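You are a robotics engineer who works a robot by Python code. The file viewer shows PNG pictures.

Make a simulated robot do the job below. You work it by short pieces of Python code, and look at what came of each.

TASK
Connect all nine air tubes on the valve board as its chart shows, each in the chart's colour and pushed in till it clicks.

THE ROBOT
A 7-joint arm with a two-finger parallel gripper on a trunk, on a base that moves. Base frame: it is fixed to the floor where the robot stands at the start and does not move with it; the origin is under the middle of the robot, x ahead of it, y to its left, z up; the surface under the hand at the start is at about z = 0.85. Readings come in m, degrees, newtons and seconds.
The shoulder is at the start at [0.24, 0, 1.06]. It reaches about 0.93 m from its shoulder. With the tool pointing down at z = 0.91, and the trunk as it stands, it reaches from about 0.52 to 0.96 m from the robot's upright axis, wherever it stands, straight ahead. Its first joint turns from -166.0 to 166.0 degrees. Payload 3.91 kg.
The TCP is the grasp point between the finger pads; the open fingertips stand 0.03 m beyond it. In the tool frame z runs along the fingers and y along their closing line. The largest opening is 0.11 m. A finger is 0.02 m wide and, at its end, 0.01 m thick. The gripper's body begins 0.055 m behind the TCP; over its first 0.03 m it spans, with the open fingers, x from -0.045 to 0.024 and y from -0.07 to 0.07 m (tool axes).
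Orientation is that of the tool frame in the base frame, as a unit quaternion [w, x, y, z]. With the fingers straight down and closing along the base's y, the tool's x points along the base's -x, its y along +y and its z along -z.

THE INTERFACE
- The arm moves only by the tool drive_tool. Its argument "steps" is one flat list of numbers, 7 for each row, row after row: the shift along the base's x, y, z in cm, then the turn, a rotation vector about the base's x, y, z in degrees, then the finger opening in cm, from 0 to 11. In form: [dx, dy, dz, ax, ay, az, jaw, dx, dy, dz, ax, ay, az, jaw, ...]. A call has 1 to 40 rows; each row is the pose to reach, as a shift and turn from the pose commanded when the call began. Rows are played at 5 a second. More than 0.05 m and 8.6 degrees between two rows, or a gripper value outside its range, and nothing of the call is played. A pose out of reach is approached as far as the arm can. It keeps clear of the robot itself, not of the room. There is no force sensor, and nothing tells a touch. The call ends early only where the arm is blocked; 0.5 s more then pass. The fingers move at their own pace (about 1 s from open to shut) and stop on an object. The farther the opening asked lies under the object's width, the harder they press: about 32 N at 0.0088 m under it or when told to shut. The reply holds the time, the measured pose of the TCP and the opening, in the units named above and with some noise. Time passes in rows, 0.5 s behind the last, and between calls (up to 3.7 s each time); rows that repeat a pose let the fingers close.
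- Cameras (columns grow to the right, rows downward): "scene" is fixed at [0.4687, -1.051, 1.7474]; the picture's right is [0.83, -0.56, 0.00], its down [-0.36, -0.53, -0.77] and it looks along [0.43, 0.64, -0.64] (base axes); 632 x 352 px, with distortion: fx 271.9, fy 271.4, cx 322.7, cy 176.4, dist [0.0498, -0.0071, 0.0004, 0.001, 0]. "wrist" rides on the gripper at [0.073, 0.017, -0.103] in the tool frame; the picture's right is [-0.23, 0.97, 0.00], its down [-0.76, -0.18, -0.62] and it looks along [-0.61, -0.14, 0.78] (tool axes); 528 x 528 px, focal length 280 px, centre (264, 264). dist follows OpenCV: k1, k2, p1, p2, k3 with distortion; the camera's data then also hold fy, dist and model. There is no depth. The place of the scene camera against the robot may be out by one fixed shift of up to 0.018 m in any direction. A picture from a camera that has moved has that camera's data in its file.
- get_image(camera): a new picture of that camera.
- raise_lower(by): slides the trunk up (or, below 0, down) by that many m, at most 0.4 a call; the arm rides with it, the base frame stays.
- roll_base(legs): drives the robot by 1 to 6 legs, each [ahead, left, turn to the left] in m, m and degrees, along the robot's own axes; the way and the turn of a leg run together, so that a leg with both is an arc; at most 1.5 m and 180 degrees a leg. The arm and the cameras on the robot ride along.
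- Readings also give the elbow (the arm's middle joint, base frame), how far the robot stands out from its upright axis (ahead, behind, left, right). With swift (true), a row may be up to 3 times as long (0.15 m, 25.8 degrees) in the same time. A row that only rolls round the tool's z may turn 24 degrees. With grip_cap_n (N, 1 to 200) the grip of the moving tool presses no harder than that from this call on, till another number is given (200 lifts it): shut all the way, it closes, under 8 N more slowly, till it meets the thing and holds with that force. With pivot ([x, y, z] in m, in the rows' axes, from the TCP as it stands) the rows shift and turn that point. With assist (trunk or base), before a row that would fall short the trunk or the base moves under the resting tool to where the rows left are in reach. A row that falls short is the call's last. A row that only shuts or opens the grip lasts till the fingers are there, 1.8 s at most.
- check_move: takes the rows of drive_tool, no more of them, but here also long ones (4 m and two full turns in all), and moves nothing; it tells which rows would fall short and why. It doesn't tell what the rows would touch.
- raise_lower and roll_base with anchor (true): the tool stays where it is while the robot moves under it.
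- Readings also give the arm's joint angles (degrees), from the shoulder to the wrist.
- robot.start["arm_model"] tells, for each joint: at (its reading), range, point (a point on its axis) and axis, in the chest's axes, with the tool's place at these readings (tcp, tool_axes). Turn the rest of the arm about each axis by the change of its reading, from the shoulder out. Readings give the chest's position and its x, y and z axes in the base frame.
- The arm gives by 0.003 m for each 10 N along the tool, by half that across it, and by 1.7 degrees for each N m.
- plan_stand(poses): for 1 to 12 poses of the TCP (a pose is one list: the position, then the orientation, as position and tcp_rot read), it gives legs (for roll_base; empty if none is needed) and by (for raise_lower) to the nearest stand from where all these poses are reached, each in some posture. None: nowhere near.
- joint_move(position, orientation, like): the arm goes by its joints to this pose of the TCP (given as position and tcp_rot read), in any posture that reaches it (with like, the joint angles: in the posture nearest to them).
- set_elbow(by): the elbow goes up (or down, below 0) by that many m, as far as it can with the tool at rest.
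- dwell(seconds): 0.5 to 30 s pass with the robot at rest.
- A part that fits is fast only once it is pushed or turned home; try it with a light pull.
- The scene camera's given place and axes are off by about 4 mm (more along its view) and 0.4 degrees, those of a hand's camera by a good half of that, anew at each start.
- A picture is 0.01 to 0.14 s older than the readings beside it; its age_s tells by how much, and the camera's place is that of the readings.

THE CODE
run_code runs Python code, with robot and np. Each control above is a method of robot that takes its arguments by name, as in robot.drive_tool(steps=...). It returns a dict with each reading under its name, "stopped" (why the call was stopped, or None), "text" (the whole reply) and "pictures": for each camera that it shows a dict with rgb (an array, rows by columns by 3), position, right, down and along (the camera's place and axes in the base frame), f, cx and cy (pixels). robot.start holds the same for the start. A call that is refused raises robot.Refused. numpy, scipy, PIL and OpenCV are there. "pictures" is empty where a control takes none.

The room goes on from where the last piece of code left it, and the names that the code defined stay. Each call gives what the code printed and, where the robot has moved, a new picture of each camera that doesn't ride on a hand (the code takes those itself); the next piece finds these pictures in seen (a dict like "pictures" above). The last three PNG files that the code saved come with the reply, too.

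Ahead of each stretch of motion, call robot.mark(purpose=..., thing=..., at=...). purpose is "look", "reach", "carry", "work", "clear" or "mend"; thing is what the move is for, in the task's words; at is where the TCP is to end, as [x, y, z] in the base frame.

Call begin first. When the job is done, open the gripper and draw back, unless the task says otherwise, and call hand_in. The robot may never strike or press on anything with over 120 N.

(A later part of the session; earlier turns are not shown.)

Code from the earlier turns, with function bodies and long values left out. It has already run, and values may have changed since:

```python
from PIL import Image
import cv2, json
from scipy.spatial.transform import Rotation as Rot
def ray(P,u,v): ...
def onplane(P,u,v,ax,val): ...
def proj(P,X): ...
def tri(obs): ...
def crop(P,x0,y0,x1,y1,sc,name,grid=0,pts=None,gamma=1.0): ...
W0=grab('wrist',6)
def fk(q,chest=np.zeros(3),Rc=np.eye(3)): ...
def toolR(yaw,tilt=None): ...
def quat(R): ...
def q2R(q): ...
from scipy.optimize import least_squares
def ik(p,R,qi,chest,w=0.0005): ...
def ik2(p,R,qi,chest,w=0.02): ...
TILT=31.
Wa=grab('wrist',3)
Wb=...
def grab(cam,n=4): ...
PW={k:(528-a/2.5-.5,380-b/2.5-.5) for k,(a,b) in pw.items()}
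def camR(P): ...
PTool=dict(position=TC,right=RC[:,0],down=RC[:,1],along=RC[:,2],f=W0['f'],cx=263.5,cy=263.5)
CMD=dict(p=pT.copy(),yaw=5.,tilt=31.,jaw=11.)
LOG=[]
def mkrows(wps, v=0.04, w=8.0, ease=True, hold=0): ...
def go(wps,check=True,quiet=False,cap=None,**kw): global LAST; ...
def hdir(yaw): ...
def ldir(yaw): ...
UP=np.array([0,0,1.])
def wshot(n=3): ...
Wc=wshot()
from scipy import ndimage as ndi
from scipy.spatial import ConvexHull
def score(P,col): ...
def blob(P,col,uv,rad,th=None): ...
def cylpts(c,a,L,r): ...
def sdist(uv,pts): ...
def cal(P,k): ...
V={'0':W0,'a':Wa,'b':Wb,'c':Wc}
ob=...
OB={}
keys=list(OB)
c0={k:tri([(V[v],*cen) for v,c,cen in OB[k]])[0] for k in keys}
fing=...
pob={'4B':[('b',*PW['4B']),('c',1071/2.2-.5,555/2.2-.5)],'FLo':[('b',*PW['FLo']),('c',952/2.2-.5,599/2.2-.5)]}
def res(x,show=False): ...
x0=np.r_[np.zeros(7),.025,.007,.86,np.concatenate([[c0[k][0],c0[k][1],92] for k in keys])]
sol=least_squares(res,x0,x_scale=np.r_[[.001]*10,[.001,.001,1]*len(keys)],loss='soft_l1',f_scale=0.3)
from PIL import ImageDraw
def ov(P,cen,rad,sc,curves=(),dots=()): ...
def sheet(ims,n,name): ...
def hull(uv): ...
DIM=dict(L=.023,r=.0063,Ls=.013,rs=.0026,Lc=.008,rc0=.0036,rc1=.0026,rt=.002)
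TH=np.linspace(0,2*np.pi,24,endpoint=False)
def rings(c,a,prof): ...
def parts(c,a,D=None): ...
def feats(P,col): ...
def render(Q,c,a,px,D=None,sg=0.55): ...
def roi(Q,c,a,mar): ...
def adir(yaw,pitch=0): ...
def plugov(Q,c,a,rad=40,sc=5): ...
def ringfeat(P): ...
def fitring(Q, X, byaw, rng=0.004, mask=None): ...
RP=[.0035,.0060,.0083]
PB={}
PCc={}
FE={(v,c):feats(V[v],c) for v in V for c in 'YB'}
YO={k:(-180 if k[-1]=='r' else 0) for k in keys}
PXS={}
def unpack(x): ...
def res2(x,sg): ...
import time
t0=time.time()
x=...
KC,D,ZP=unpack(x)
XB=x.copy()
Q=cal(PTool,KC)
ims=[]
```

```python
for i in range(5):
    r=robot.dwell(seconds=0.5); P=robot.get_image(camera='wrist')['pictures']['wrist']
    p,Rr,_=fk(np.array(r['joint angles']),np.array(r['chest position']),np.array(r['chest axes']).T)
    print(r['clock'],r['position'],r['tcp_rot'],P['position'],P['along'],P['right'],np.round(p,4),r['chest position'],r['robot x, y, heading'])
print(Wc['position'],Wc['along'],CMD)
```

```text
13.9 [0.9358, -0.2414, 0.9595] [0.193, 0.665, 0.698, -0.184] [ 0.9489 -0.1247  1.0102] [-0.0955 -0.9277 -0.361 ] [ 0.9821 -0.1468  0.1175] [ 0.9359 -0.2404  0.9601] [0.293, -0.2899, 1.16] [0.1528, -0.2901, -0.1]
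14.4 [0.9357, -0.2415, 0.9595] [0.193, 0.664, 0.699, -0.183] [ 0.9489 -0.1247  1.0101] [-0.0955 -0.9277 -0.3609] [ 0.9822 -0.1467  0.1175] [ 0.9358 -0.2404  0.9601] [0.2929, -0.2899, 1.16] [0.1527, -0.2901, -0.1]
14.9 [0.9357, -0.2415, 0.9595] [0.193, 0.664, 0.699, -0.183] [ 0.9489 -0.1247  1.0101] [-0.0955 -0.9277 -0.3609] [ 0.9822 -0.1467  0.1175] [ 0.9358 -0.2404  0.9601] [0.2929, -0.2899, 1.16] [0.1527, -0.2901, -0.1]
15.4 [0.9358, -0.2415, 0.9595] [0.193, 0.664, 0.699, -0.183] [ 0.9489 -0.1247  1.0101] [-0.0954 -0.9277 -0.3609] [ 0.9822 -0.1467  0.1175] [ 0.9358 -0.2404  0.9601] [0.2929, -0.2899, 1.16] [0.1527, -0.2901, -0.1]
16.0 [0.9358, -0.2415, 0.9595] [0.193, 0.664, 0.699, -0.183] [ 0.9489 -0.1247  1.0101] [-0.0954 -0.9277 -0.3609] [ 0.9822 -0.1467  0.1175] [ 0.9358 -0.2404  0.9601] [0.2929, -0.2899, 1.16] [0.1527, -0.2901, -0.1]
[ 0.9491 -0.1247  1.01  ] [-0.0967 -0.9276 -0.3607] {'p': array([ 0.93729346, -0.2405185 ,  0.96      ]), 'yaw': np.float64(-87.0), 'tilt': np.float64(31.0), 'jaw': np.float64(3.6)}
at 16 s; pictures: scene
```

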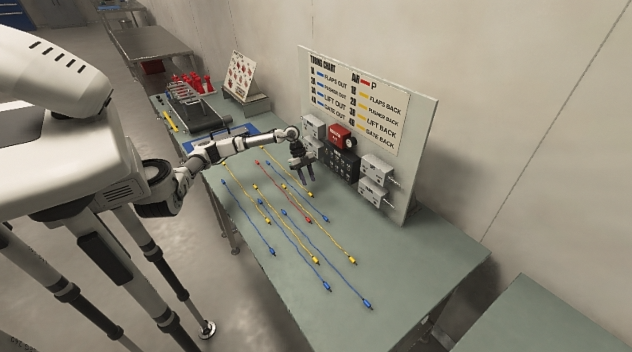

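```python
PT_C=cal(PTool,KC)   # calibrated camera in tool frame
def hand(Q):
    R=camR(Q)@camR(PT_C).T; return Q['position']-R@PT_C['position'],R
def shot(n=3): 
    P=wshot(n); Q=cal(P,KC); Q['hp'],Q['hR']=hand(Q); return Q
def fitplug(Q,col,c,yaw,pitch=0,free='xyY',stages=((1.6,9),(0.6,3)),w2=0.5,mask=None):
    f1,f2=feats(Q,col); x=np.r_[c,yaw,pitch]; idx=[{'x':0,'y':1,'z':2,'Y':3,'P':4}[k] for k in free]
    sc=np.array([.001,.001,.001,1,1])[idx]
    for sg,mar in stages:
        px=roi(Q,x[:3],adir(x[3],x[4]),mar)
        if mask is not None: px=px[mask[px[:,1],px[:,0]]]
        a1=ndi.gaussian_filter(f1,max(0.01,sg-.6))[px[:,1],px[:,0]];a2=ndi.gaussian_filter(f2,max(0.01,sg-.6))[px[:,1],px[:,0]]; pf=px.astype(float); xb=x.copy()
        def f(d):
            y=xb.copy(); y[idx]+=d*sc; m1,m2=render(Q,y[:3],adir(y[3],y[4]),pf,None,sg); return np.r_[m1-a1,(m2-a2)*w2]
        o=least_squares(f,np.zeros(len(idx)),diff_step=None,x_scale=1.0,max_nfev=25,jac=lambda d:np.stack([(f(d+0.05*e)-f(d-0.05*e))/0.1 for e in np.eye(len(idx))],1))
        x[idx]+=o.x*sc
    return x[:3],x[3],x[4],np.sqrt(2*o.cost/len(px))
Qc=cal(Wc,KC); Qc['hp'],Qc['hR']=hand(Qc); print(Qc['hp'],Qc['hp']-CMD['p'])
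C,yw,_,e=fitplug(Qc,'Y',np.array([0.9442,-0.2529,ZP]),-87.2); print(C,yw,e, fitplug(Qc,'Y',C,yw,free='xyzY'))
GH,GZ=0.0107,0.0244
pg=C-hdir(yw)*GH+UP*GZ
go(dict(p=pg+UP*0.02-(Qc['hp']-CMD['p']),yaw=yw,jaw=3.2),v=0.03)
Qd=shot(); print(Qd['hp'],Qd['hp']-CMD['p'])
C2,yw2,_,e=fitplug(Qd,'Y',C,yw); print(C2,yw2,e, fitplug(Qd,'Y',C,yw,free='xyzY'))
plugov(Qd,C2,hdir(yw2),90,6).save('w.png')
```

```text
[ 0.93758356 -0.24083493  0.95894073] [ 0.00029009 -0.00031643 -0.00105927]
[ 0.94426444 -0.25293214  0.85485232] -87.26145021414861 0.1741706975939651 (array([ 0.94429527, -0.25237352,  0.85558401]), np.float64(-87.2585612175455), np.float64(0.0), np.float64(0.17363726551244704))
t 17.3 rows 4 pos [0.9428, -0.242, 0.9001] err mm [-0.7 -0.1 -0.2] rot [0.1 0.1 0.2] open 0.0318 q [-59, 73, 84, 87, -100, -80, 63] stop None
[ 0.9449738  -0.24063326  0.90043914] [0.00151068 0.00129466 0.00012754]
[ 0.94471462 -0.25274109  0.85485232] -87.11403251119852 0.2222358895513031 (array([ 0.94491687, -0.25096938,  0.85624866]), np.float64(-87.16438070044514), np.float64(0.0), np.float64(0.22131667540136452))
at 17 s; pictures: scene, w.png
```

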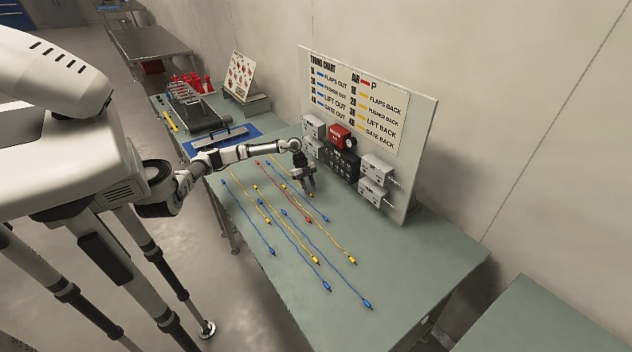

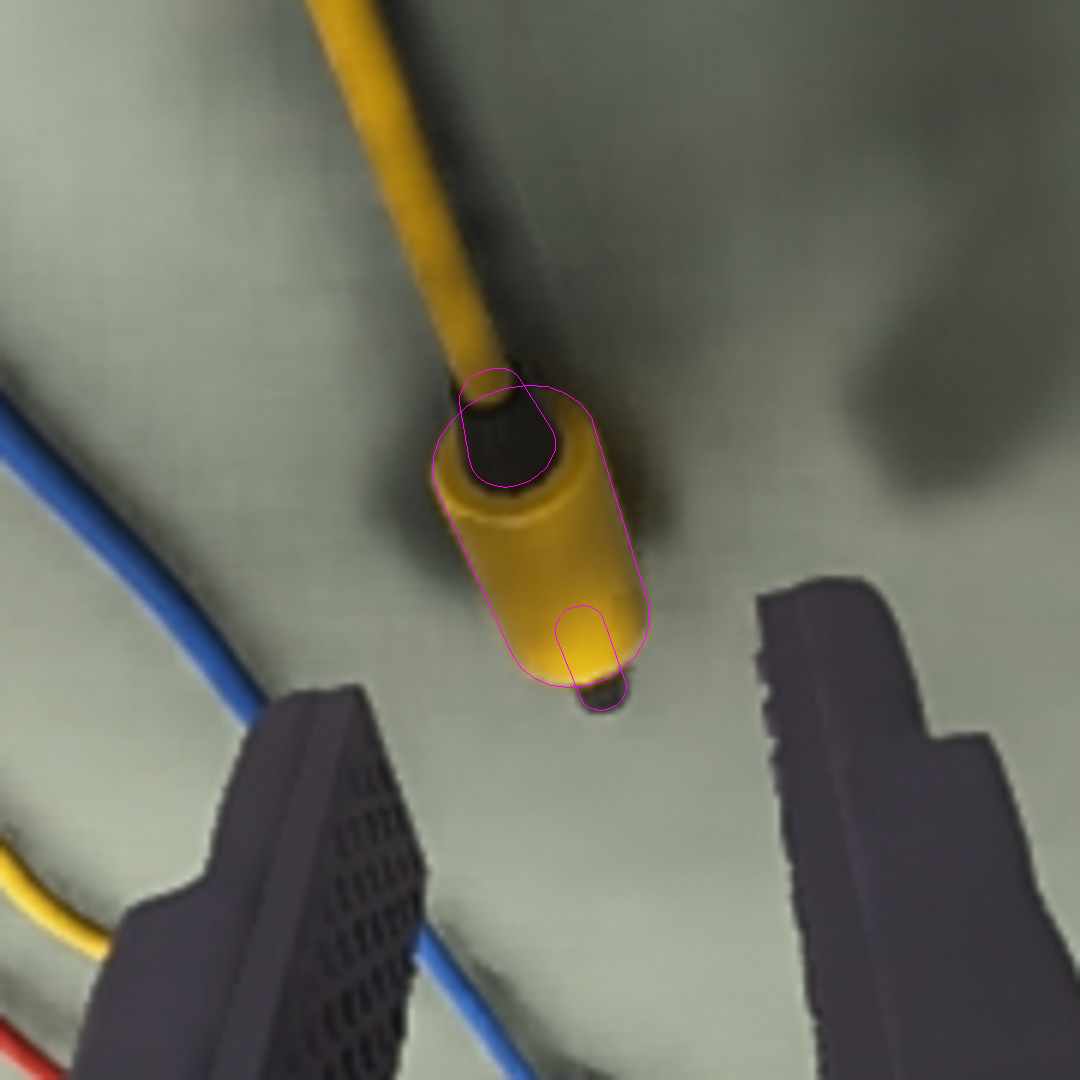

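```python
C,yw=C2,yw2
pg=C-hdir(yw)*GH+UP*GZ
go(dict(p=pg-(Qd['hp']-CMD['p']),yaw=yw,jaw=2.6),v=0.012)
Qe=shot(); print(Qe['hp']-pg)
go(dict(jaw=0.))
Qf=shot(); print(Qf['hp']-pg)
for Q in (Qe,Qf):
    f=fitplug(Q,'Y',C,yw,w2=0.0); print(f, np.round(Q['hR'].T@(f[0]-Q['hp']),4))
sheet([plugov(Qe,C,hdir(yw),60,5),plugov(Qf,f[0],hdir(f[1]),60,5)],2,'w.png')
```

```text
t 18.6 rows 3 pos [0.9429, -0.2448, 0.8802] err mm [ 0.2 -1.5  1.1] rot [-0.   0.1 -0.2] open 0.0245 q [-59, 71, 85, 86, -98, -79, 64] stop None
[ 1.94603385e-05 -1.76326193e-03  2.27305666e-03]
t 19.6 rows 1 pos [0.9431, -0.2425, 0.8807] err mm [0.4 0.8 1.6] rot [ 0.1  0.  -0.1] open 0.0125 q [-59, 71, 85, 86, -98, -79, 64] stop None
[-0.00129468 -0.00149196  0.00285   ]
(array([ 0.94412093, -0.25424228,  0.85485232]), np.float64(-87.23484705015798), np.float64(0.0), np.float64(0.18525621229880598)) [ 0.0048 -0.0005  0.0282]
(array([ 0.94193849, -0.25569052,  0.85485232]), np.float64(-90.1121893356261), np.float64(0.0), np.float64(0.22947460627143593)) [ 0.0038 -0.0015  0.0296]
at 20 s; pictures: scene, w.png
```

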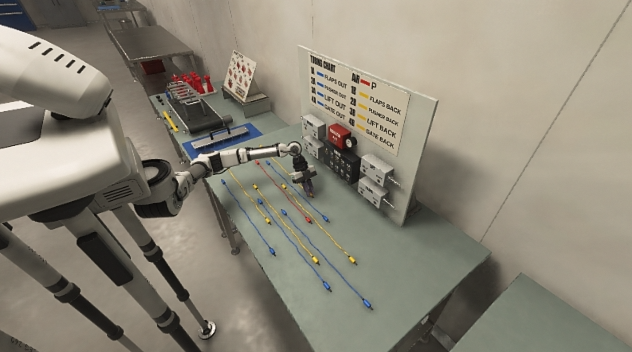

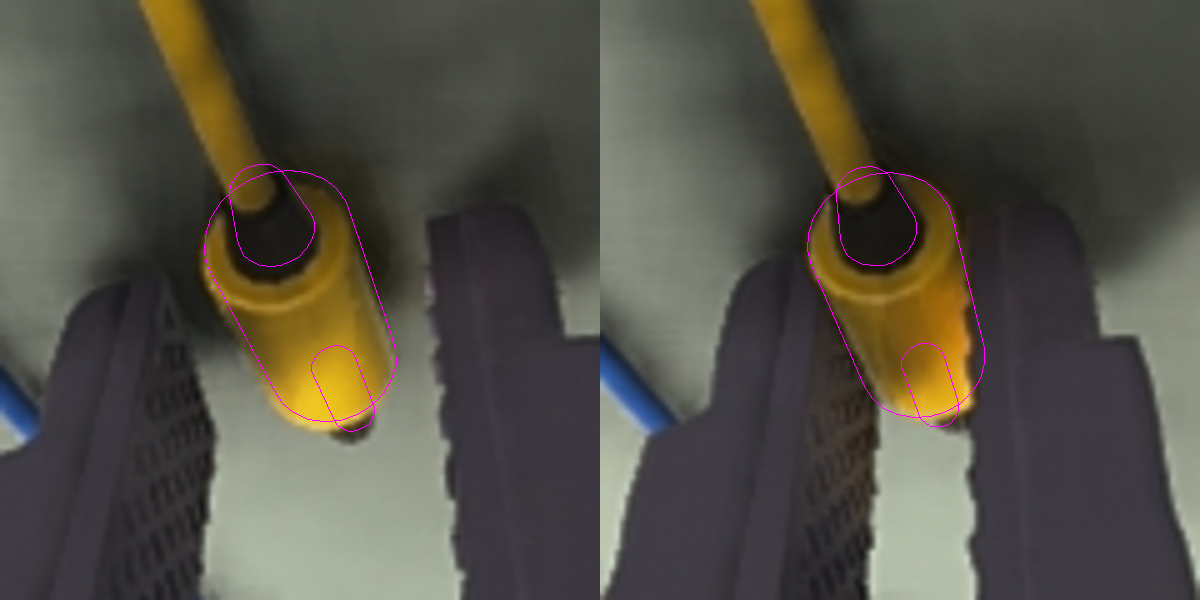

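```python
BY=3.0
PORT={'4B':np.array([1.0902,-0.3394,0.9464])}
INH=np.array([0.0038,-0.0005,0.028])
def tcp_for(X,d,inh=None,yaw=None,tilt=None):
    # TCP so that the stem tip is d in front of X
    yaw=BY if yaw is None else yaw
    return X-hdir(BY)*(DIM['L']/2+DIM['Ls']+d)-toolR(yaw,tilt)@(INH if inh is None else inh)
pp=tcp_for(PORT['4B'],0.035)
robot.mark(purpose='carry',thing='yellow tube to port 4B',at=[float(x) for x in tcp_for(PORT['4B'],-0.013)])
p0=CMD['p'].copy()
go([dict(p=p0+[0.002,-0.003,0.03],yaw=yw+3,v=0.02),dict(p=np.array([0.975,-0.31,0.962]),yaw=-35),dict(p=pp,yaw=BY)])
Qg=shot(); print(Qg['hp']-CMD['p'])
crop(Qg,100,60,428,330,4,'w.png',20,pts=proj(Qg,PORT['4B']))
```

```text
t 23.2 rows 16 pos [1.0189, -0.3433, 0.9726] err mm [ 0.5 -0.6  0.2] rot [0.1 0.2 0. ] open 0.0125 q [-42, 82, 85, 98, -56, -80, -59] stop None
[-9.04772734e-05  1.66394461e-04  6.82171481e-04]
at 24 s; pictures: scene, w.png
```

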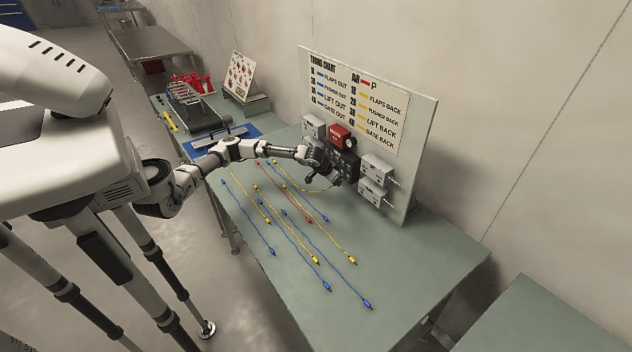

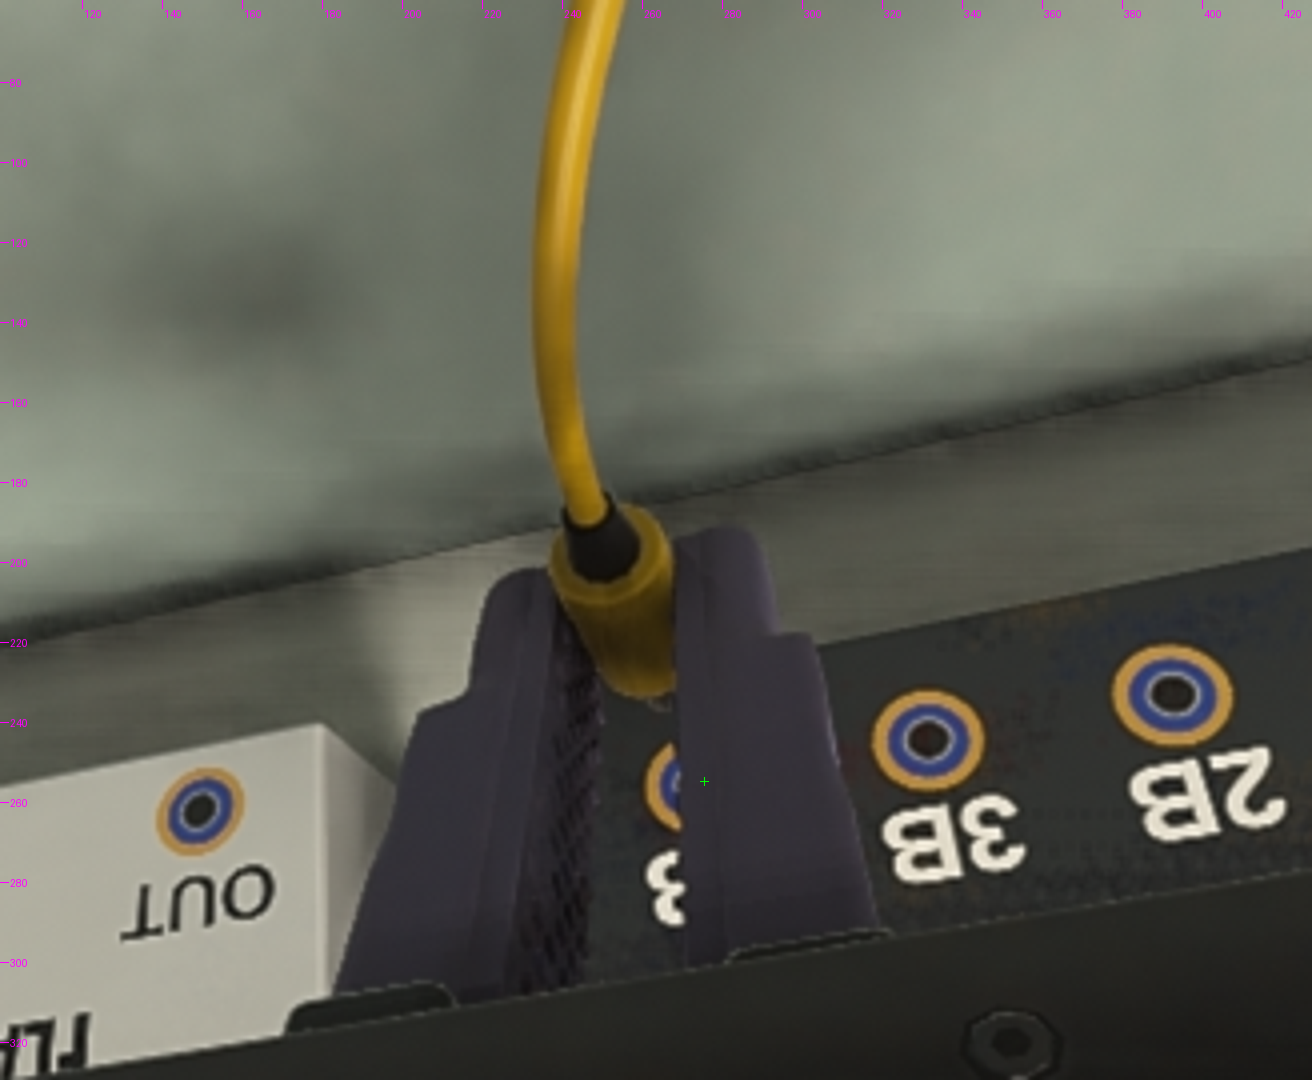

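```python
RP=[.0036,.0058,.0089]
POBS=[]  # (raw picture, port, uv, weight)
def raw(Q): return Q['raw']
Wg=LOG[-1]
for k,uv in PW.items():
    X=onplane(cal(Wb,KC),*uv,0,1.088); Y,u,sc=fitring(cal(Wb,KC),X,BY,0.002); POBS.append((Wb,k,u,1.))
for k,uv in {'4B':(486,252.3),'3B':(522.5,227.3)}.items():
    X=onplane(Qc,*uv,0,1.088); Y,u,sc=fitring(Qc,X,BY,0.002,mask=np.ones((528,528))); POBS.append((Wc,k,u,.7))
for k,uv in {'FLo':(149.5,262),'3B':(331.5,244),'2B':(392.5,232.5),'1B':(458,220)}.items():
    X=onplane(Qg,*uv,0,1.088); Y,u,sc=fitring(Qg,X,BY,0.003); POBS.append((Wg,k,u,1.)); print(k,u,sc)
def layout(b):
    o=b[:3]; e=ldir(b[3]); n=hdir(b[3]); sp,dz=b[4],b[5]; L={}
    for i in range(4):
        L[f'{i+1}B']=o+e*sp*(3-i); L[f'{i+1}A']=L[f'{i+1}B']+UP*dz
    L['P']=L['1A']+e*sp
    L['AIR']=o+e*b[6]+UP*b[7]+n*b[8]
    L['FLo']=o+e*b[9]+UP*b[10]+n*b[11]; L['FLb']=L['FLo']-e*b[12]
    L['GAb']=o+e*b[13]+UP*b[10]+n*b[11]; L['GAo']=L['GAb']+e*b[12]
    L['LIo']=o+e*b[14]+UP*b[15]+n*b[11]; L['LIb']=L['LIo']-e*b[12]
    L['PUb']=o+e*b[16]+UP*b[15]+n*b[11]; L['PUo']=L['PUb']+e*b[12]
    return L
B0=np.array([1.0902,-0.3394,0.9464,3.0,.04,.055,.1,.145,0,-.095,-.013,0,.08,.255,-.095,.10,.255])
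KC0=KC.copy()
def bundle(freeK=True,show=True):
    views=[]
    for P,_,_,_ in POBS:
        if not any(P is v for v in views): views.append(P)
    vi=lambda P:[i for i,v in enumerate(views) if v is P][0]
    idx=[vi(o[0]) for o in POBS]; nb=len(B0)
    def f(x):
        L=layout(x[:nb]); k=np.r_[x[nb:nb+6],0]; out=[]; Qs=[]
        for i,v in enumerate(views):
            Q=cal(v,k); Q['position']=Q['position']+x[nb+6+3*i:nb+9+3*i]; Qs.append(Q)
        for (P,key,u,w),i in zip(POBS,idx): out.append((proj(Qs[i],L[key])[0]-u)*w/0.2)
        out.append((k[:6]-KC0[:6])/np.array([.0007,.0007,.001,.002,.002,.002])*(1 if freeK else 100))
        out.append(x[nb+6:]/0.0003)
        out.append([x[8]/.002,x[11]/.002,(x[14]-x[9])/.003,(x[16]-x[13])/.003,(x[15]-.10)/.05])
        return np.concatenate(out)
    x=np.r_[B0,KC0[:6],np.zeros(3*len(views))]; sc=np.full(len(x),.001); sc[3]=1
    o=least_squares(f,x,x_scale=sc,loss='soft_l1',f_scale=2)
    if show:
        print('board',np.round(o.x[:nb],4).tolist()); print('K',np.round(o.x[nb:nb+6],4),'view shifts mm',np.round(o.x[nb+6:].reshape(-1,3)*1000,1).tolist())
        print('rms px',np.sqrt(np.mean((o.fun[:2*len(POBS)]*.2)**2)),'max',np.abs(o.fun[:2*len(POBS)]*.2).max())
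    return o.x[:nb],np.r_[o.x[nb:nb+6],0]
b,k=bundle(); b2,k2=bundle(False)
# in-hand fit
def fmask(Q):
    yy,xx=np.mgrid[:528,:528]
    return xx<267+(yy-195)*0.025
def fit_inhand(Q,col,inh,pitch=0,free=(0,1,2,3),w2=0.0,yawoff=0):
    f1,f2=feats(Q,col); x=np.r_[inh,pitch,yawoff]; idx=list(free); sc=np.array([.001,.001,.001,1,1])[idx]; m=fmask(Q)
    def pose(y):
        t=np.radians(TILT-y[3]); a=np.array([-np.cos(t),np.tan(np.radians(y[4])),np.sin(t)]); return y[:3],a/np.linalg.norm(a)
    for sg,mar in ((1.4,8),(0.6,3)):
        px=roi(PT_C,*pose(x),mar); px=px[m[px[:,1],px[:,0]]]; pf=px.astype(float)
        a1=ndi.gaussian_filter(f1,max(.01,sg-.6))[px[:,1],px[:,0]]; xb=x.copy()
        def f(d):
            y=xb.copy(); y[idx]+=d*sc; m1,m2=render(PT_C,*pose(y),pf,None,sg); return m1-a1
        o=least_squares(f,np.zeros(len(idx)),max_nfev=25,jac=lambda d:np.stack([(f(d+0.05*e)-f(d-0.05*e))/0.1 for e in np.eye(len(idx))],1))
        x[idx]+=o.x*sc
    c,a=pose(x); return x,c,a,np.sqrt(2*o.cost/len(px))
ims=[]
for Q in (Qf,Qg):
    for fr in [(0,1,2),(0,1,2,3),(0,1,2,3,4)]:
        x,c,a,e=fit_inhand(Q,'Y',INH,free=fr); tip=c+a*(DIM['L']/2+DIM['Ls']); print(np.round(x,4),round(e,3),'tip',np.round(tip,4))
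        if len(fr)==4: ims.append(plugov(dict(PT_C,rgb=Q['rgb']),c,a,36,8))
sheet(ims,2,'w.png')
```

```text
FLo [149.63840743 262.32111313] 0.9119861000129169
3B [331.66720452 244.64289703] 0.7499486234959741
2B [392.72226677 233.29779979] 0.7249731345090998
1B [457.51527161 221.31695982] 0.6798318567662499
board [1.09, -0.3402, 0.9463, 3.1125, 0.0398, 0.0558, 0.0996, 0.1463, 0.0, -0.0964, -0.0137, 0.0007, 0.0794, 0.2539, -0.0964, 0.1, 0.2539]
K [ 0.0023 -0.0001  0.007  -0.0001 -0.0023 -0.0011] view shifts mm [[-0.1, -0.2, 0.1], [0.0, -0.1, 0.3], [0.1, 0.3, -0.5]]
rms px 0.12172121102697453 max 0.4593279114581037
board [1.09, -0.3396, 0.9465, 3.1092, 0.0398, 0.0558, 0.0994, 0.1464, -0.0, -0.0964, -0.0139, 0.001, 0.0794, 0.2546, -0.0964, 0.1, 0.2546]
K [ 0.0017 -0.0001  0.0066 -0.0003  0.0008  0.0001] view shifts mm [[-0.2, -0.4, 0.3], [-0.2, -0.2, 0.2], [0.5, 0.7, -0.5]]
rms px 0.1475307987601564 max 0.4948336725132094
[0.006  0.     0.0245 0.     0.    ] 0.151 tip [-0.016   0.      0.0377]
[ 6.600e-03  2.000e-04  2.350e-02 -8.252e-01  0.000e+00] 0.149 tip [-0.0153  0.0002  0.037 ]
[ 6.7000e-03  5.0000e-04  2.3200e-02 -4.1240e-01  1.0299e+00] 0.145 tip [-0.0153  0.0009  0.0366]
[ 0.0038 -0.0004  0.029   0.      0.    ] 0.242 tip [-0.0183 -0.0004  0.0422]
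[ 4.000e-03 -3.000e-04  2.860e-02 -3.387e-01  0.000e+00] 0.242 tip [-0.018  -0.0003  0.042 ]
[ 0.0041 -0.      0.0282  0.15    1.1953] 0.24 tip [-0.018   0.0005  0.0414]
at 24 s; pictures: w.png
```

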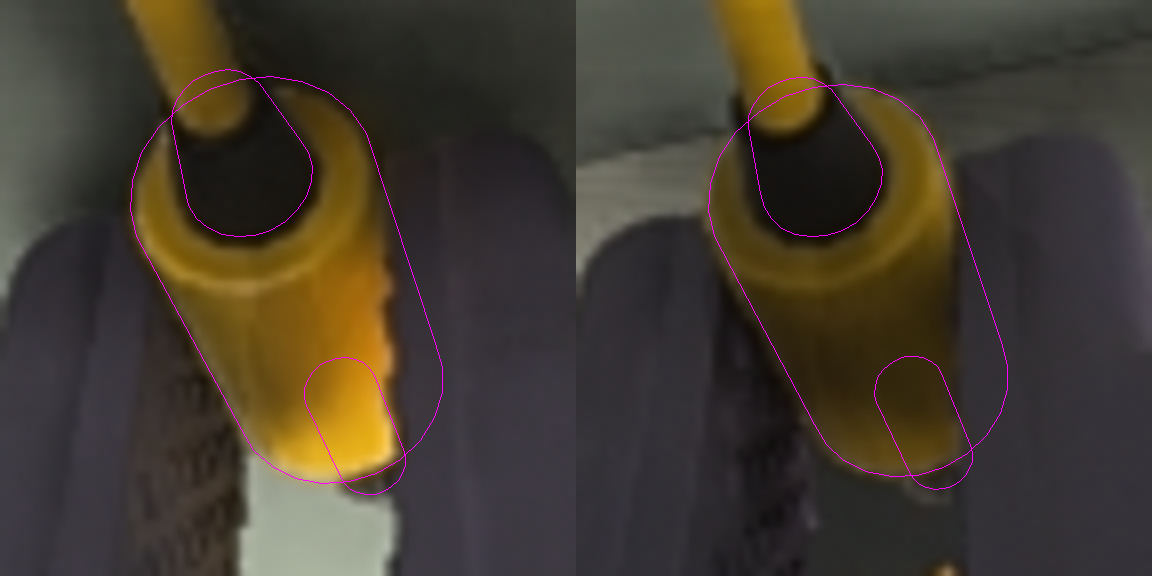

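```python
Wd,We,Wf=LOG[1],LOG[2],LOG[3]
print(len(LOG))
GOBS=[]
for i,key in enumerate(keys):
    vs=[V[v] for v,_,_ in OB[key]]+([Wd,We] if key=='Y4r' else [])
    for P in vs:
        Q=cal(P,KC); c,ya,_,e=fitplug(Q,key[0],np.array([XB[13+3*i],XB[14+3*i],ZP]),XB[15+3*i]+YO[key],free='xyz',w2=0.15,stages=((1.0,6),(0.6,3)))
        GOBS.append((P,key,proj(Q,c)[0],1.0))
        if key=='Y4r': print(np.round(c,4),e)
def bundle(show=True,ks=1.0):
    views=[]
    for P,_,_,_ in POBS+GOBS:
        if not any(P is v for v in views): views.append(P)
    vi=lambda P:[i for i,v in enumerate(views) if v is P][0]
    idx=[vi(o[0]) for o in POBS]; idg=[vi(o[0]) for o in GOBS]; nb=len(B0); nv=len(views); og=nb+6+3*nv
    def f(x):
        L=layout(x[:nb]); k=np.r_[x[nb:nb+6],0]; out=[]; Qs=[]
        for i,v in enumerate(views):
            Q=cal(v,k); Q['position']=Q['position']+x[nb+6+3*i:nb+9+3*i]; Qs.append(Q)
        for (P,key,u,w),i in zip(POBS,idx): out.append((proj(Qs[i],L[key])[0]-u)*w/0.2)
        for (P,key,u,w),i in zip(GOBS,idg):
            j=keys.index(key); out.append((proj(Qs[i],np.r_[x[og+1+2*j:og+3+2*j],x[og]])[0]-u)*w/0.3)
        out.append(k[:6]/np.array([.003,.003,.006,.005,.005,.005]))
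        out.append(x[nb+6:og]/0.0003)
        out.append([x[8]/.002,x[11]/.002,(x[14]-x[9])/.003,(x[16]-x[13])/.003,(x[15]-.10)/.05])
        return np.concatenate(out)
    x=np.r_[B0,KC0[:6],np.zeros(3*nv),ZP,np.concatenate([XB[13+3*i:15+3*i] for i in range(len(keys))])]; sc=np.full(len(x),.001); sc[3]=1
    o=least_squares(f,x,x_scale=sc,loss='soft_l1',f_scale=2)
    cov=np.linalg.inv(o.jac.T@o.jac); sd=np.sqrt(np.diag(cov))
    if show:
        print('board',np.round(o.x[:nb],4).tolist()); print('K',np.round(o.x[nb:nb+6],4),'sd',np.round(sd[nb:nb+6],4),'view shifts mm',np.round(o.x[nb+6:og].reshape(-1,3)*1000,1).tolist())
        n=2*len(POBS); print('rms px',np.sqrt(np.mean((o.fun[:n]*.2)**2)),np.sqrt(np.mean((o.fun[n:n+2*len(GOBS)]*.3)**2)),'ZP',o.x[og],sd[og],'Y4r',o.x[og+1:og+3])
    return o.x[:nb],np.r_[o.x[nb:nb+6],0],o.x[og],o.x[og+1:og+3],{id(v):o.x[nb+6+3*i:nb+9+3*i] for i,v in enumerate(views)}
b,k,zp,xy,sh=bundle()
Qk=cal(PTool,k)
for (u,v),X in fing: print(np.round(onplane(Qk,u,v,1,X[1]),4))
for P in (We,Wf):
    Q=cal(P,k); Q['position']=Q['position']+sh.get(id(P),0); R=camR(Q)@camR(Qk).T; hp=Q['position']-R@Qk['position']; d=np.r_[xy,zp]-hp
    print(np.round(hp,4),np.round(R.T@d,4),'h',d@hdir(yw),'z',d[2], 'tilt',np.degrees(np.arccos(-R[2,2])))
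```

```text
5
[ 0.9173 -0.2518  0.8982] 0.13072058353272967
[ 0.9373 -0.2523  0.8657] 0.11297097548718664
[ 0.9443 -0.2525  0.8554] 0.11708025273996246
[ 0.9449 -0.2514  0.8559] 0.16665115260746755
[ 0.9445 -0.2515  0.8566] 0.18008350307845508
board [1.0902, -0.3399, 0.9461, 3.0488, 0.0397, 0.0558, 0.0995, 0.1463, 0.0, -0.0964, -0.0138, 0.0009, 0.0794, 0.254, -0.0964, 0.1, 0.254]
K [ 0.0026 -0.0005  0.0073 -0.0008 -0.0024 -0.0003] sd [0.0005 0.0013 0.0006 0.0011 0.0011 0.0009] view shifts mm [[-0.2, -0.3, 0.1], [0.2, -0.1, 0.2], [0.2, 0.3, -0.4], [-0.1, 0.1, -0.0], [-0.3, -0.2, 0.3], [0.0, 0.2, -0.3], [0.1, -0.1, 0.1]]
rms px 0.12401394885163716 0.16235483876992793 ZP 0.8546960762534692 0.001427863472767798 Y4r [ 0.94467477 -0.25351638]
[ 0.0111 -0.055   0.0298]
[-0.0076 -0.055   0.0295]
[0.0116 0.055  0.0289]
[-0.0075  0.055   0.0287]
[ 0.9442 -0.2436  0.8812] [0.0052 0.     0.0278] h 0.009898020642710115 z -0.02649390459211398 tilt 31.05989328829809
[ 0.9429 -0.2435  0.8821] [0.0056 0.0013 0.0286] h 0.010047419650565055 z -0.027406247720940136 tilt 31.190797772971205
at 24 s; pictures: none, as the robot has not moved
```

```python
KC=k.copy(); BRD=b.copy(); BY=float(b[3]); PORT=layout(b); ZP=float(zp); PT_C=cal(PTool,KC)
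def recal(P): Q=cal(P,KC); Q['hp'],Q['hR']=hand(Q); return Q
def slide(c,hz):
    # move in-hand centre along the camera ray until it is hz under the TCP (at the nominal tilt)
    o=PT_C['position']; zr=toolR(0)[2]; t=(-hz-zr@o)/(zr@(c-o)); return o+(c-o)*t
def findports(Q,keys=None,rng=0.002,minsc=0.68,mask=None):
    out={}
    for key in (keys or PORT):
        u=proj(Q,PORT[key])[0]
        if not(14<u[0]<514 and 14<u[1]<514) or (PORT[key]-Q['position'])@Q['along']<0.03: continue
        if u[1]>340-u[0]*0.15-10: continue
        Y,uv,sc=fitring(Q,PORT[key],BY,rng,mask)
        if sc>minsc: out[key]=(Y-PORT[key],uv,sc)
    return out
def showports(Q,**kw):
    fp=findports(Q,**kw); print('ports',{k:(round(float(v[0]@ldir(BY))*1000,2),round(float(v[0][2])*1000,2),round(float(v[2]),2)) for k,v in fp.items()}); return fp
def tipstate(Q,X,inh,a):
    tip=Q['hp']+Q['hR']@(inh+a*(DIM['L']/2+DIM['Ls'])); d=tip-X; ax=Q['hR']@a
    return np.array([d@hdir(BY),d@ldir(BY),d[2]]),np.degrees([np.arctan2(ax[1],ax[0]),np.arcsin(ax[2])])
Qg=recal(Wg)
for P in (Wf,Wg):
    x,c,a,e=fit_inhand(recal(P),'Y',INH,free=(0,1,2)); print(np.round(c,4),np.round(slide(c,0.0262),4))
INH=slide(c,0.0262); AIN=a
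st,an=tipstate(Qg,PORT['4B'],INH,AIN); print(st*1000,an); showports(Qg)
def mv(dn,dl,dz): return CMD['p']+hdir(BY)*dn+ldir(BY)*dl+UP*dz
go(dict(p=mv(-0.003-st[0],-st[1],-st[2]),yaw=BY),v=0.012)
Qh=shot(); st,an=tipstate(Qh,PORT['4B'],INH,AIN); print(st*1000,an); fp=showports(Qh)
crop(Qh,140,140,428,330,4.5,'w.png',20,pts=proj(Qh,PORT['4B']))
```

```text
[0.0058 0.0004 0.0251] [0.0044 0.     0.0279]
[ 0.0035 -0.      0.0296] [0.0044 0.0002 0.0279]
[-35.65444345   1.26410546   0.68936892] [ 2.69721801 -0.07111258]
ports {'1B': (-0.24, 0.46, 0.78), '2B': (-0.12, 0.36, 0.78), '3B': (-0.18, 0.3, 0.76), 'FLo': (-0.61, 0.29, 0.8), 'FLb': (-3.22, 0.1, 0.79)}
t 24.9 rows 4 pos [1.0522, -0.3422, 0.9717] err mm [ 1.2 -0.   0. ] rot [ 0.1  0.1 -0.3] open 0.0125 q [-39, 82, 84, 91, -57, -77, -55] stop None
[-1.24503157 -1.9377865  -0.81771424] [ 2.73234039 -0.1288269 ]
ports {'1B': (-2.86, 0.87, 0.81), '2B': (-2.22, 0.86, 0.81), '3B': (-1.71, 0.79, 0.8), 'FLo': (-0.32, 1.01, 0.81), 'FLb': (-1.79, 0.84, 0.81)}
at 25 s; pictures: scene, w.png
```

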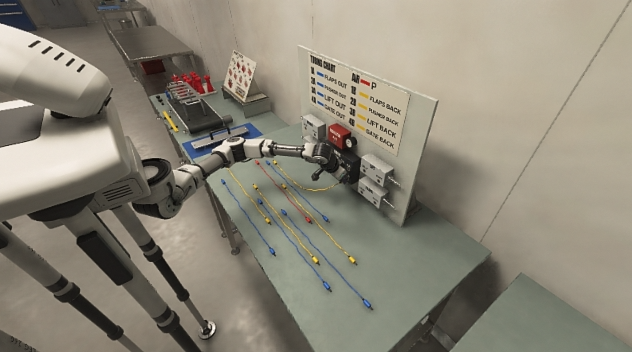

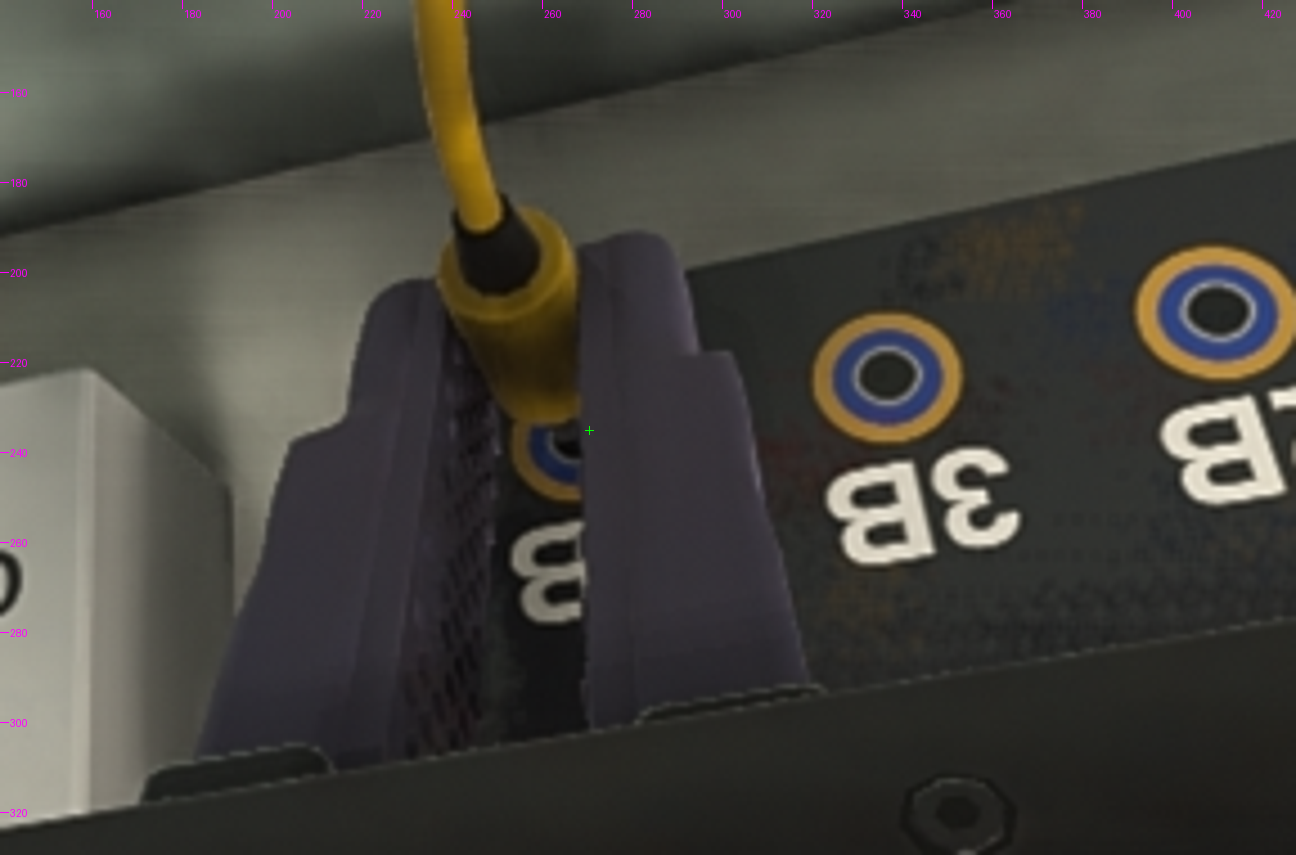

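```python
def localize(Q,fp,sd=0.002):
    ks=[k for k in fp if k not in SKIP]
    def f(d):
        P=dict(Q); P['position']=Q['position']+d[:3]; R2=Rot.from_rotvec(d[3:]).as_matrix()@camR(Q); P['right'],P['down'],P['along']=R2.T
        return np.r_[np.concatenate([(proj(P,PORT[k])[0]-fp[k][1])/(0.2+0.002*np.linalg.norm(fp[k][1]-264)) for k in ks]),d[:3]/sd,d[3:]/0.0015],P
    o=least_squares(lambda d:f(d)[0],np.zeros(6),x_scale=.001,loss='soft_l1',f_scale=1.5); P=f(o.x)[1]; P['hp'],P['hR']=hand(P)
    print('loc shift mm',np.round((P['hp']-Q['hp'])*1000,1),'rot',np.round(np.degrees(o.x[3:]),2),'res',np.round(o.fun[:-6],1).tolist())
    return P
SKIP={'FLb'}
P=localize(Qh,findports(Qh,rng=.003)); print(tipstate(P,PORT['4B'],INH,AIN))
Qi=shot(); print(Qi['position']-Qh['position']); st,an=tipstate(Qi,PORT['4B'],INH,AIN); print(st*1000,an); fp=showports(Qi,rng=.003)
P=localize(Qi,fp); print(tipstate(P,PORT['4B'],INH,AIN))
P=localize(Qg,findports(Qg,rng=.003)); print(tipstate(P,PORT['4B'],INH,AIN))
```

```text
loc shift mm [-1.7  1.4 -0. ] rot [0.01 0.   0.02] res [0.5, -0.2, -0.1, -0.1, -0.2, 0.2, 0.1, -0.1]
(array([-0.0029076 , -0.00040362, -0.00082062]), array([ 2.75312116, -0.13202007]))
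[-3.28570475e-05  3.33471253e-05  1.19046877e-06]
[-1.26255479 -1.90365453 -0.79001484] [ 2.73316009 -0.11862014]
ports {'1B': (-2.73, 0.83, 0.81), '2B': (-2.13, 0.83, 0.8), '3B': (-1.65, 0.75, 0.8), 'FLo': (-0.39, 0.97, 0.8), 'FLb': (-1.96, 0.79, 0.8)}
loc shift mm [-1.6  1.4 -0. ] rot [0.01 0.   0.02] res [0.5, -0.2, -0.1, -0.1, -0.3, 0.3, 0.2, -0.2]
(array([-0.00279378, -0.00041145, -0.00081896]), array([ 2.75412055, -0.12174191]))
loc shift mm [ 0.4  0.3 -0.5] rot [-0.    0.    0.01] res [0.3, -0.3, -0.2, -0.0, -0.2, 0.2, 0.2, -0.0]
(array([-0.03528855,  0.00153241,  0.00020293]), array([ 2.71197363, -0.07238032]))
at 25 s; pictures: none, as the robot has not moved
```

```python
robot.mark(purpose='work',thing='yellow tube into port 4B',at=[float(x) for x in mv(0.016,0,0)])
go([dict(p=mv(0.001,0.0004,0.0008)),dict(p=mv(0.009,0.0004,0.0008))],v=0.003)
Qj=shot(); fp=showports(Qj,rng=.003); P=localize(Qj,fp); print(tipstate(P,PORT['4B'],INH,AIN))
x,c,a,e=fit_inhand(Qj,'Y',INH,free=(0,1,2)); print(np.round(slide(c,0.0262),4))
crop(Qj,190,160,370,290,6,'w.png',20,pts=proj(P,PORT['4B']))
```

```text
t 26.3 rows 5 pos [1.0591, -0.3417, 0.9719] err mm [-0.9 -0.4 -0.6] rot [ 0.1  0.4 -0.3] open 0.0125 q [-38, 82, 84, 89, -58, -77, -54] stop None
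ports {'1B': (-0.87, 1.06, 0.8), '2B': (-0.29, 0.9, 0.79), '3B': (0.12, 0.71, 0.78), 'FLo': (0.27, 0.37, 0.76)}
loc shift mm [-0.7 -0.1 -0.3] rot [-0.04 -0.    0.07] res [0.8, -0.8, -0.1, -0.3, -0.8, 0.3, 0.6, 0.5]
(array([ 0.00466009,  0.00015716, -0.00029918]), array([ 2.58330833, -0.40856747]))
[0.0043 0.0002 0.028 ]
at 26 s; pictures: scene, w.png
```

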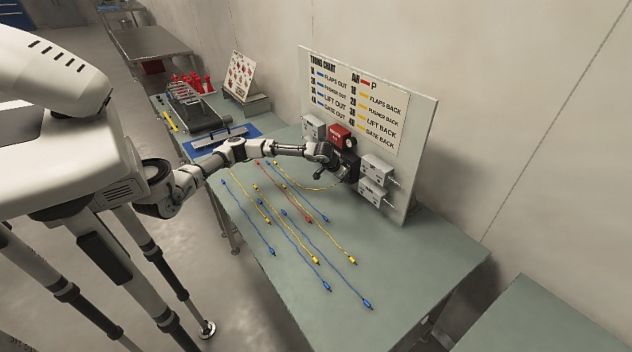

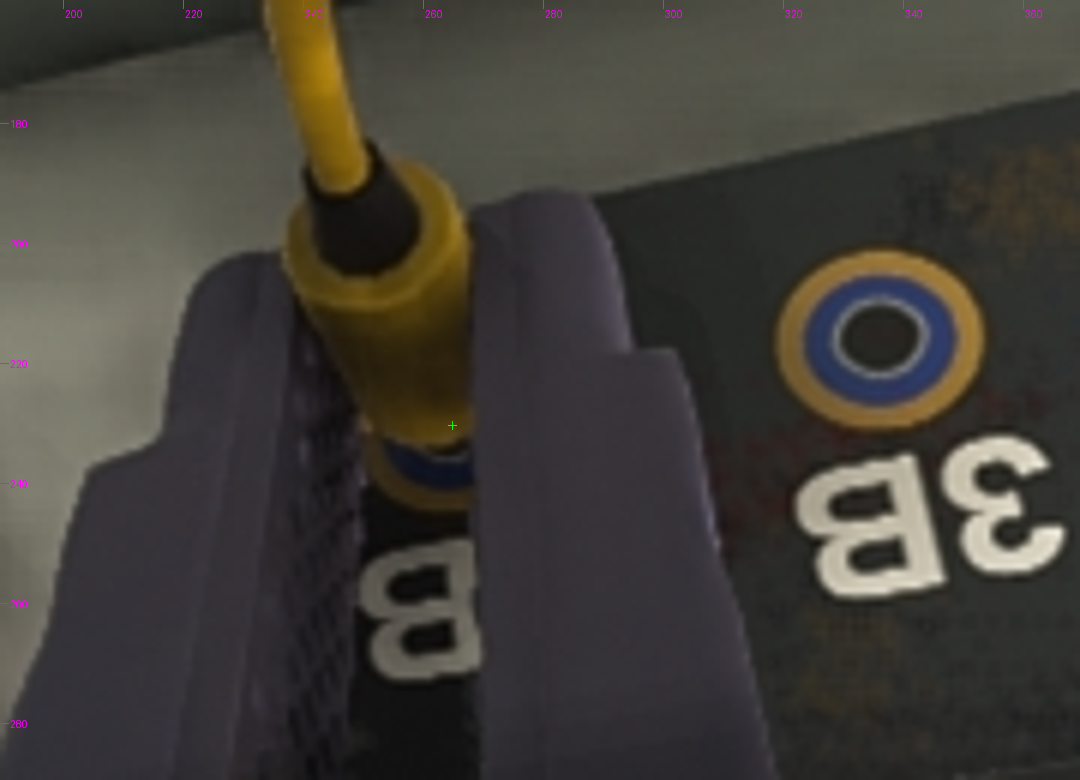

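```python
def state(key,col,tag='',fit=True):
    Q=shot(); fp=findports(Q,rng=.003); P=localize(Q,fp) if len([k for k in fp if k not in SKIP])>=1 else Q
    st,an=tipstate(P,PORT[key],INH,AIN); s=f'{tag} tip {np.round(st*1000,1)} ang {np.round(an,1)}'
    if fit:
        x,c,a,e=fit_inhand(Q,col,INH,free=(0,1,2)); s+=f' inhand shift {np.round(toolR(0)@(slide(c,0.0262)-INH)*1000,1)}'
    print(s); return P,st
go(dict(p=mv(0.010,0,0)),v=0.003)
P1,st=state('4B','Y')
crop(P1,190,160,370,290,6,'w.png',20,pts=proj(P1,PORT['4B']))
```

```text
t 27.5 rows 5 pos [1.066, -0.342, 0.9734] err mm [-4.  -1.2  0.9] rot [ 0.   0.8 -0.3] open 0.0125 q [-37, 82, 84, 86, -58, -77, -53] stop None
loc shift mm [-1.2  0.7 -0.6] rot [-0.05 -0.    0.07] res [0.5, -0.8, -0.0, -0.5, -0.6, 0.3, 0.5, 0.8]
 tip [10.3  0.  -0.3] ang [ 2.7 -0.8] inhand shift [ 0. -0.  0.]
at 27 s; pictures: scene, w.png
```

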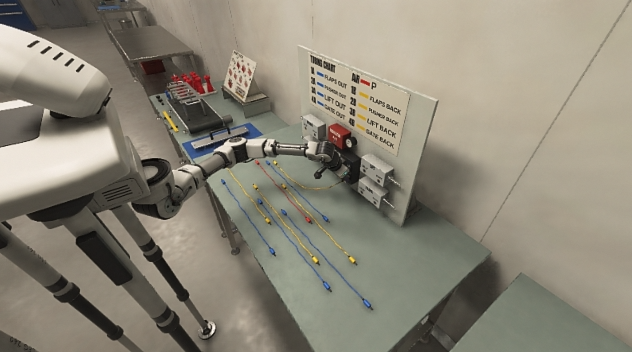

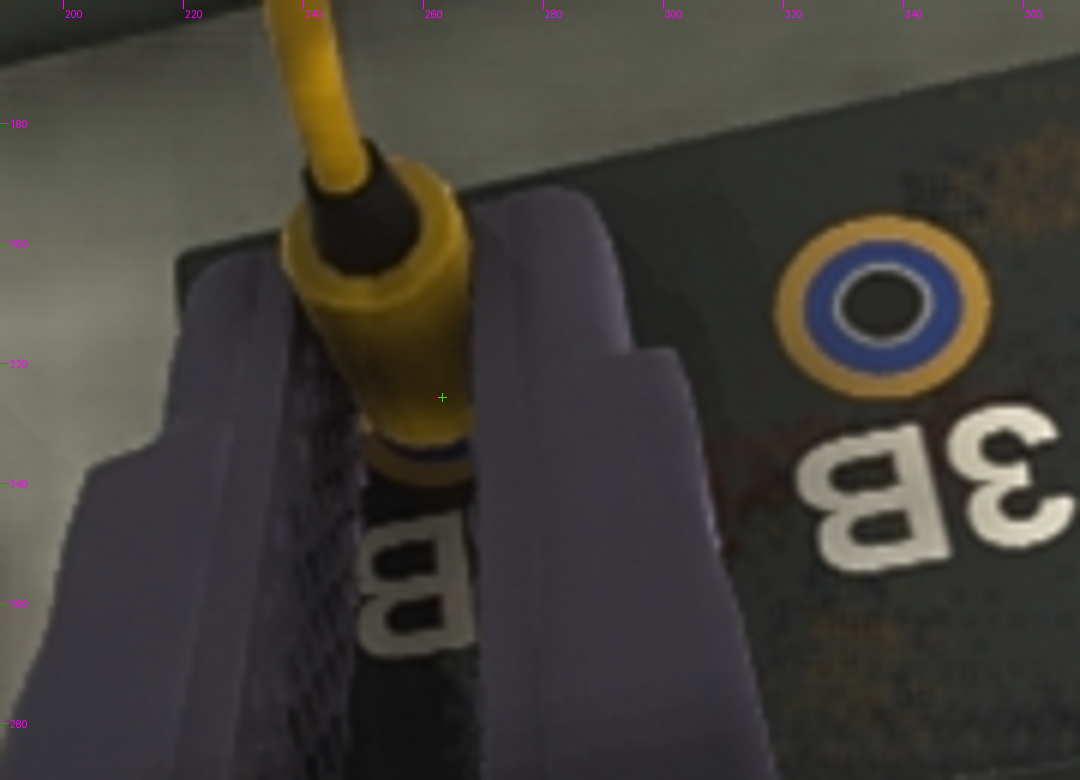

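```python
go(dict(p=mv(0.003,0,0)),v=0.003)
P2,st=state('4B','Y')
crop(P2,190,160,370,290,6,'w.png',20,pts=proj(P2,PORT['4B']))
```

```text
t 27.9 rows 1 pos [1.0671, -0.3409, 0.9729] err mm [-5.9 -0.3  0.4] rot [ 0.   1.1 -0.3] open 0.0125 q [-37, 82, 84, 86, -59, -77, -52] stop None
loc shift mm [-1.3  1.2 -1. ] rot [-0.02  0.    0.05] res [0.5, -0.5, -0.0, -0.3, -0.5, 0.3, 0.4, 0.3]
 tip [12.  -0.  -0.3] ang [ 2.8 -1.1] inhand shift [ 0.1 -0.  -0. ]
at 28 s; pictures: scene, w.png
```

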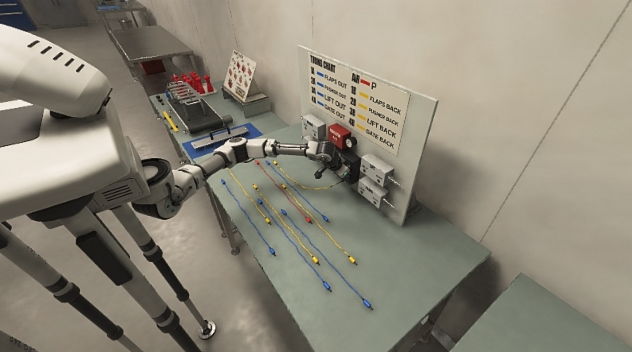

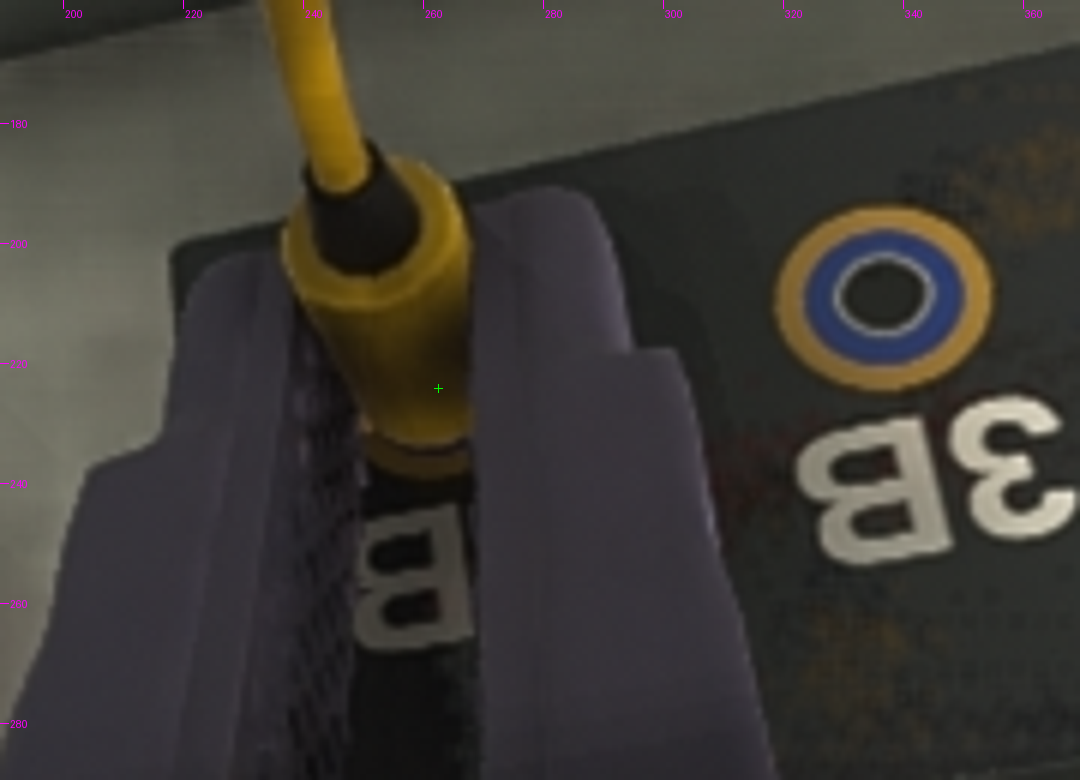

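```python
go(dict(p=mv(0.003,0,0)),v=0.003)
P3,st=state('4B','Y')
crop(P3,190,160,370,290,6,'w.png',20,pts=proj(P3,PORT['4B']))
```

```text
t 28.3 rows 1 pos [1.0673, -0.3408, 0.973] err mm [-8.7 -0.3  0.5] rot [ 0.   1.5 -0.3] open 0.0125 q [-37, 82, 84, 86, -59, -77, -52] stop None
loc shift mm [-1.1  0.3  0.1] rot [-0.01 -0.    0.06] res [0.9, -0.6, -0.0, -0.2, -0.9, 0.4, 0.6, 0.2]
 tip [12.   0.1 -0.4] ang [ 2.7 -1.4] inhand shift [ 0.1 -0.  -0. ]
at 28 s; pictures: scene, w.png
```

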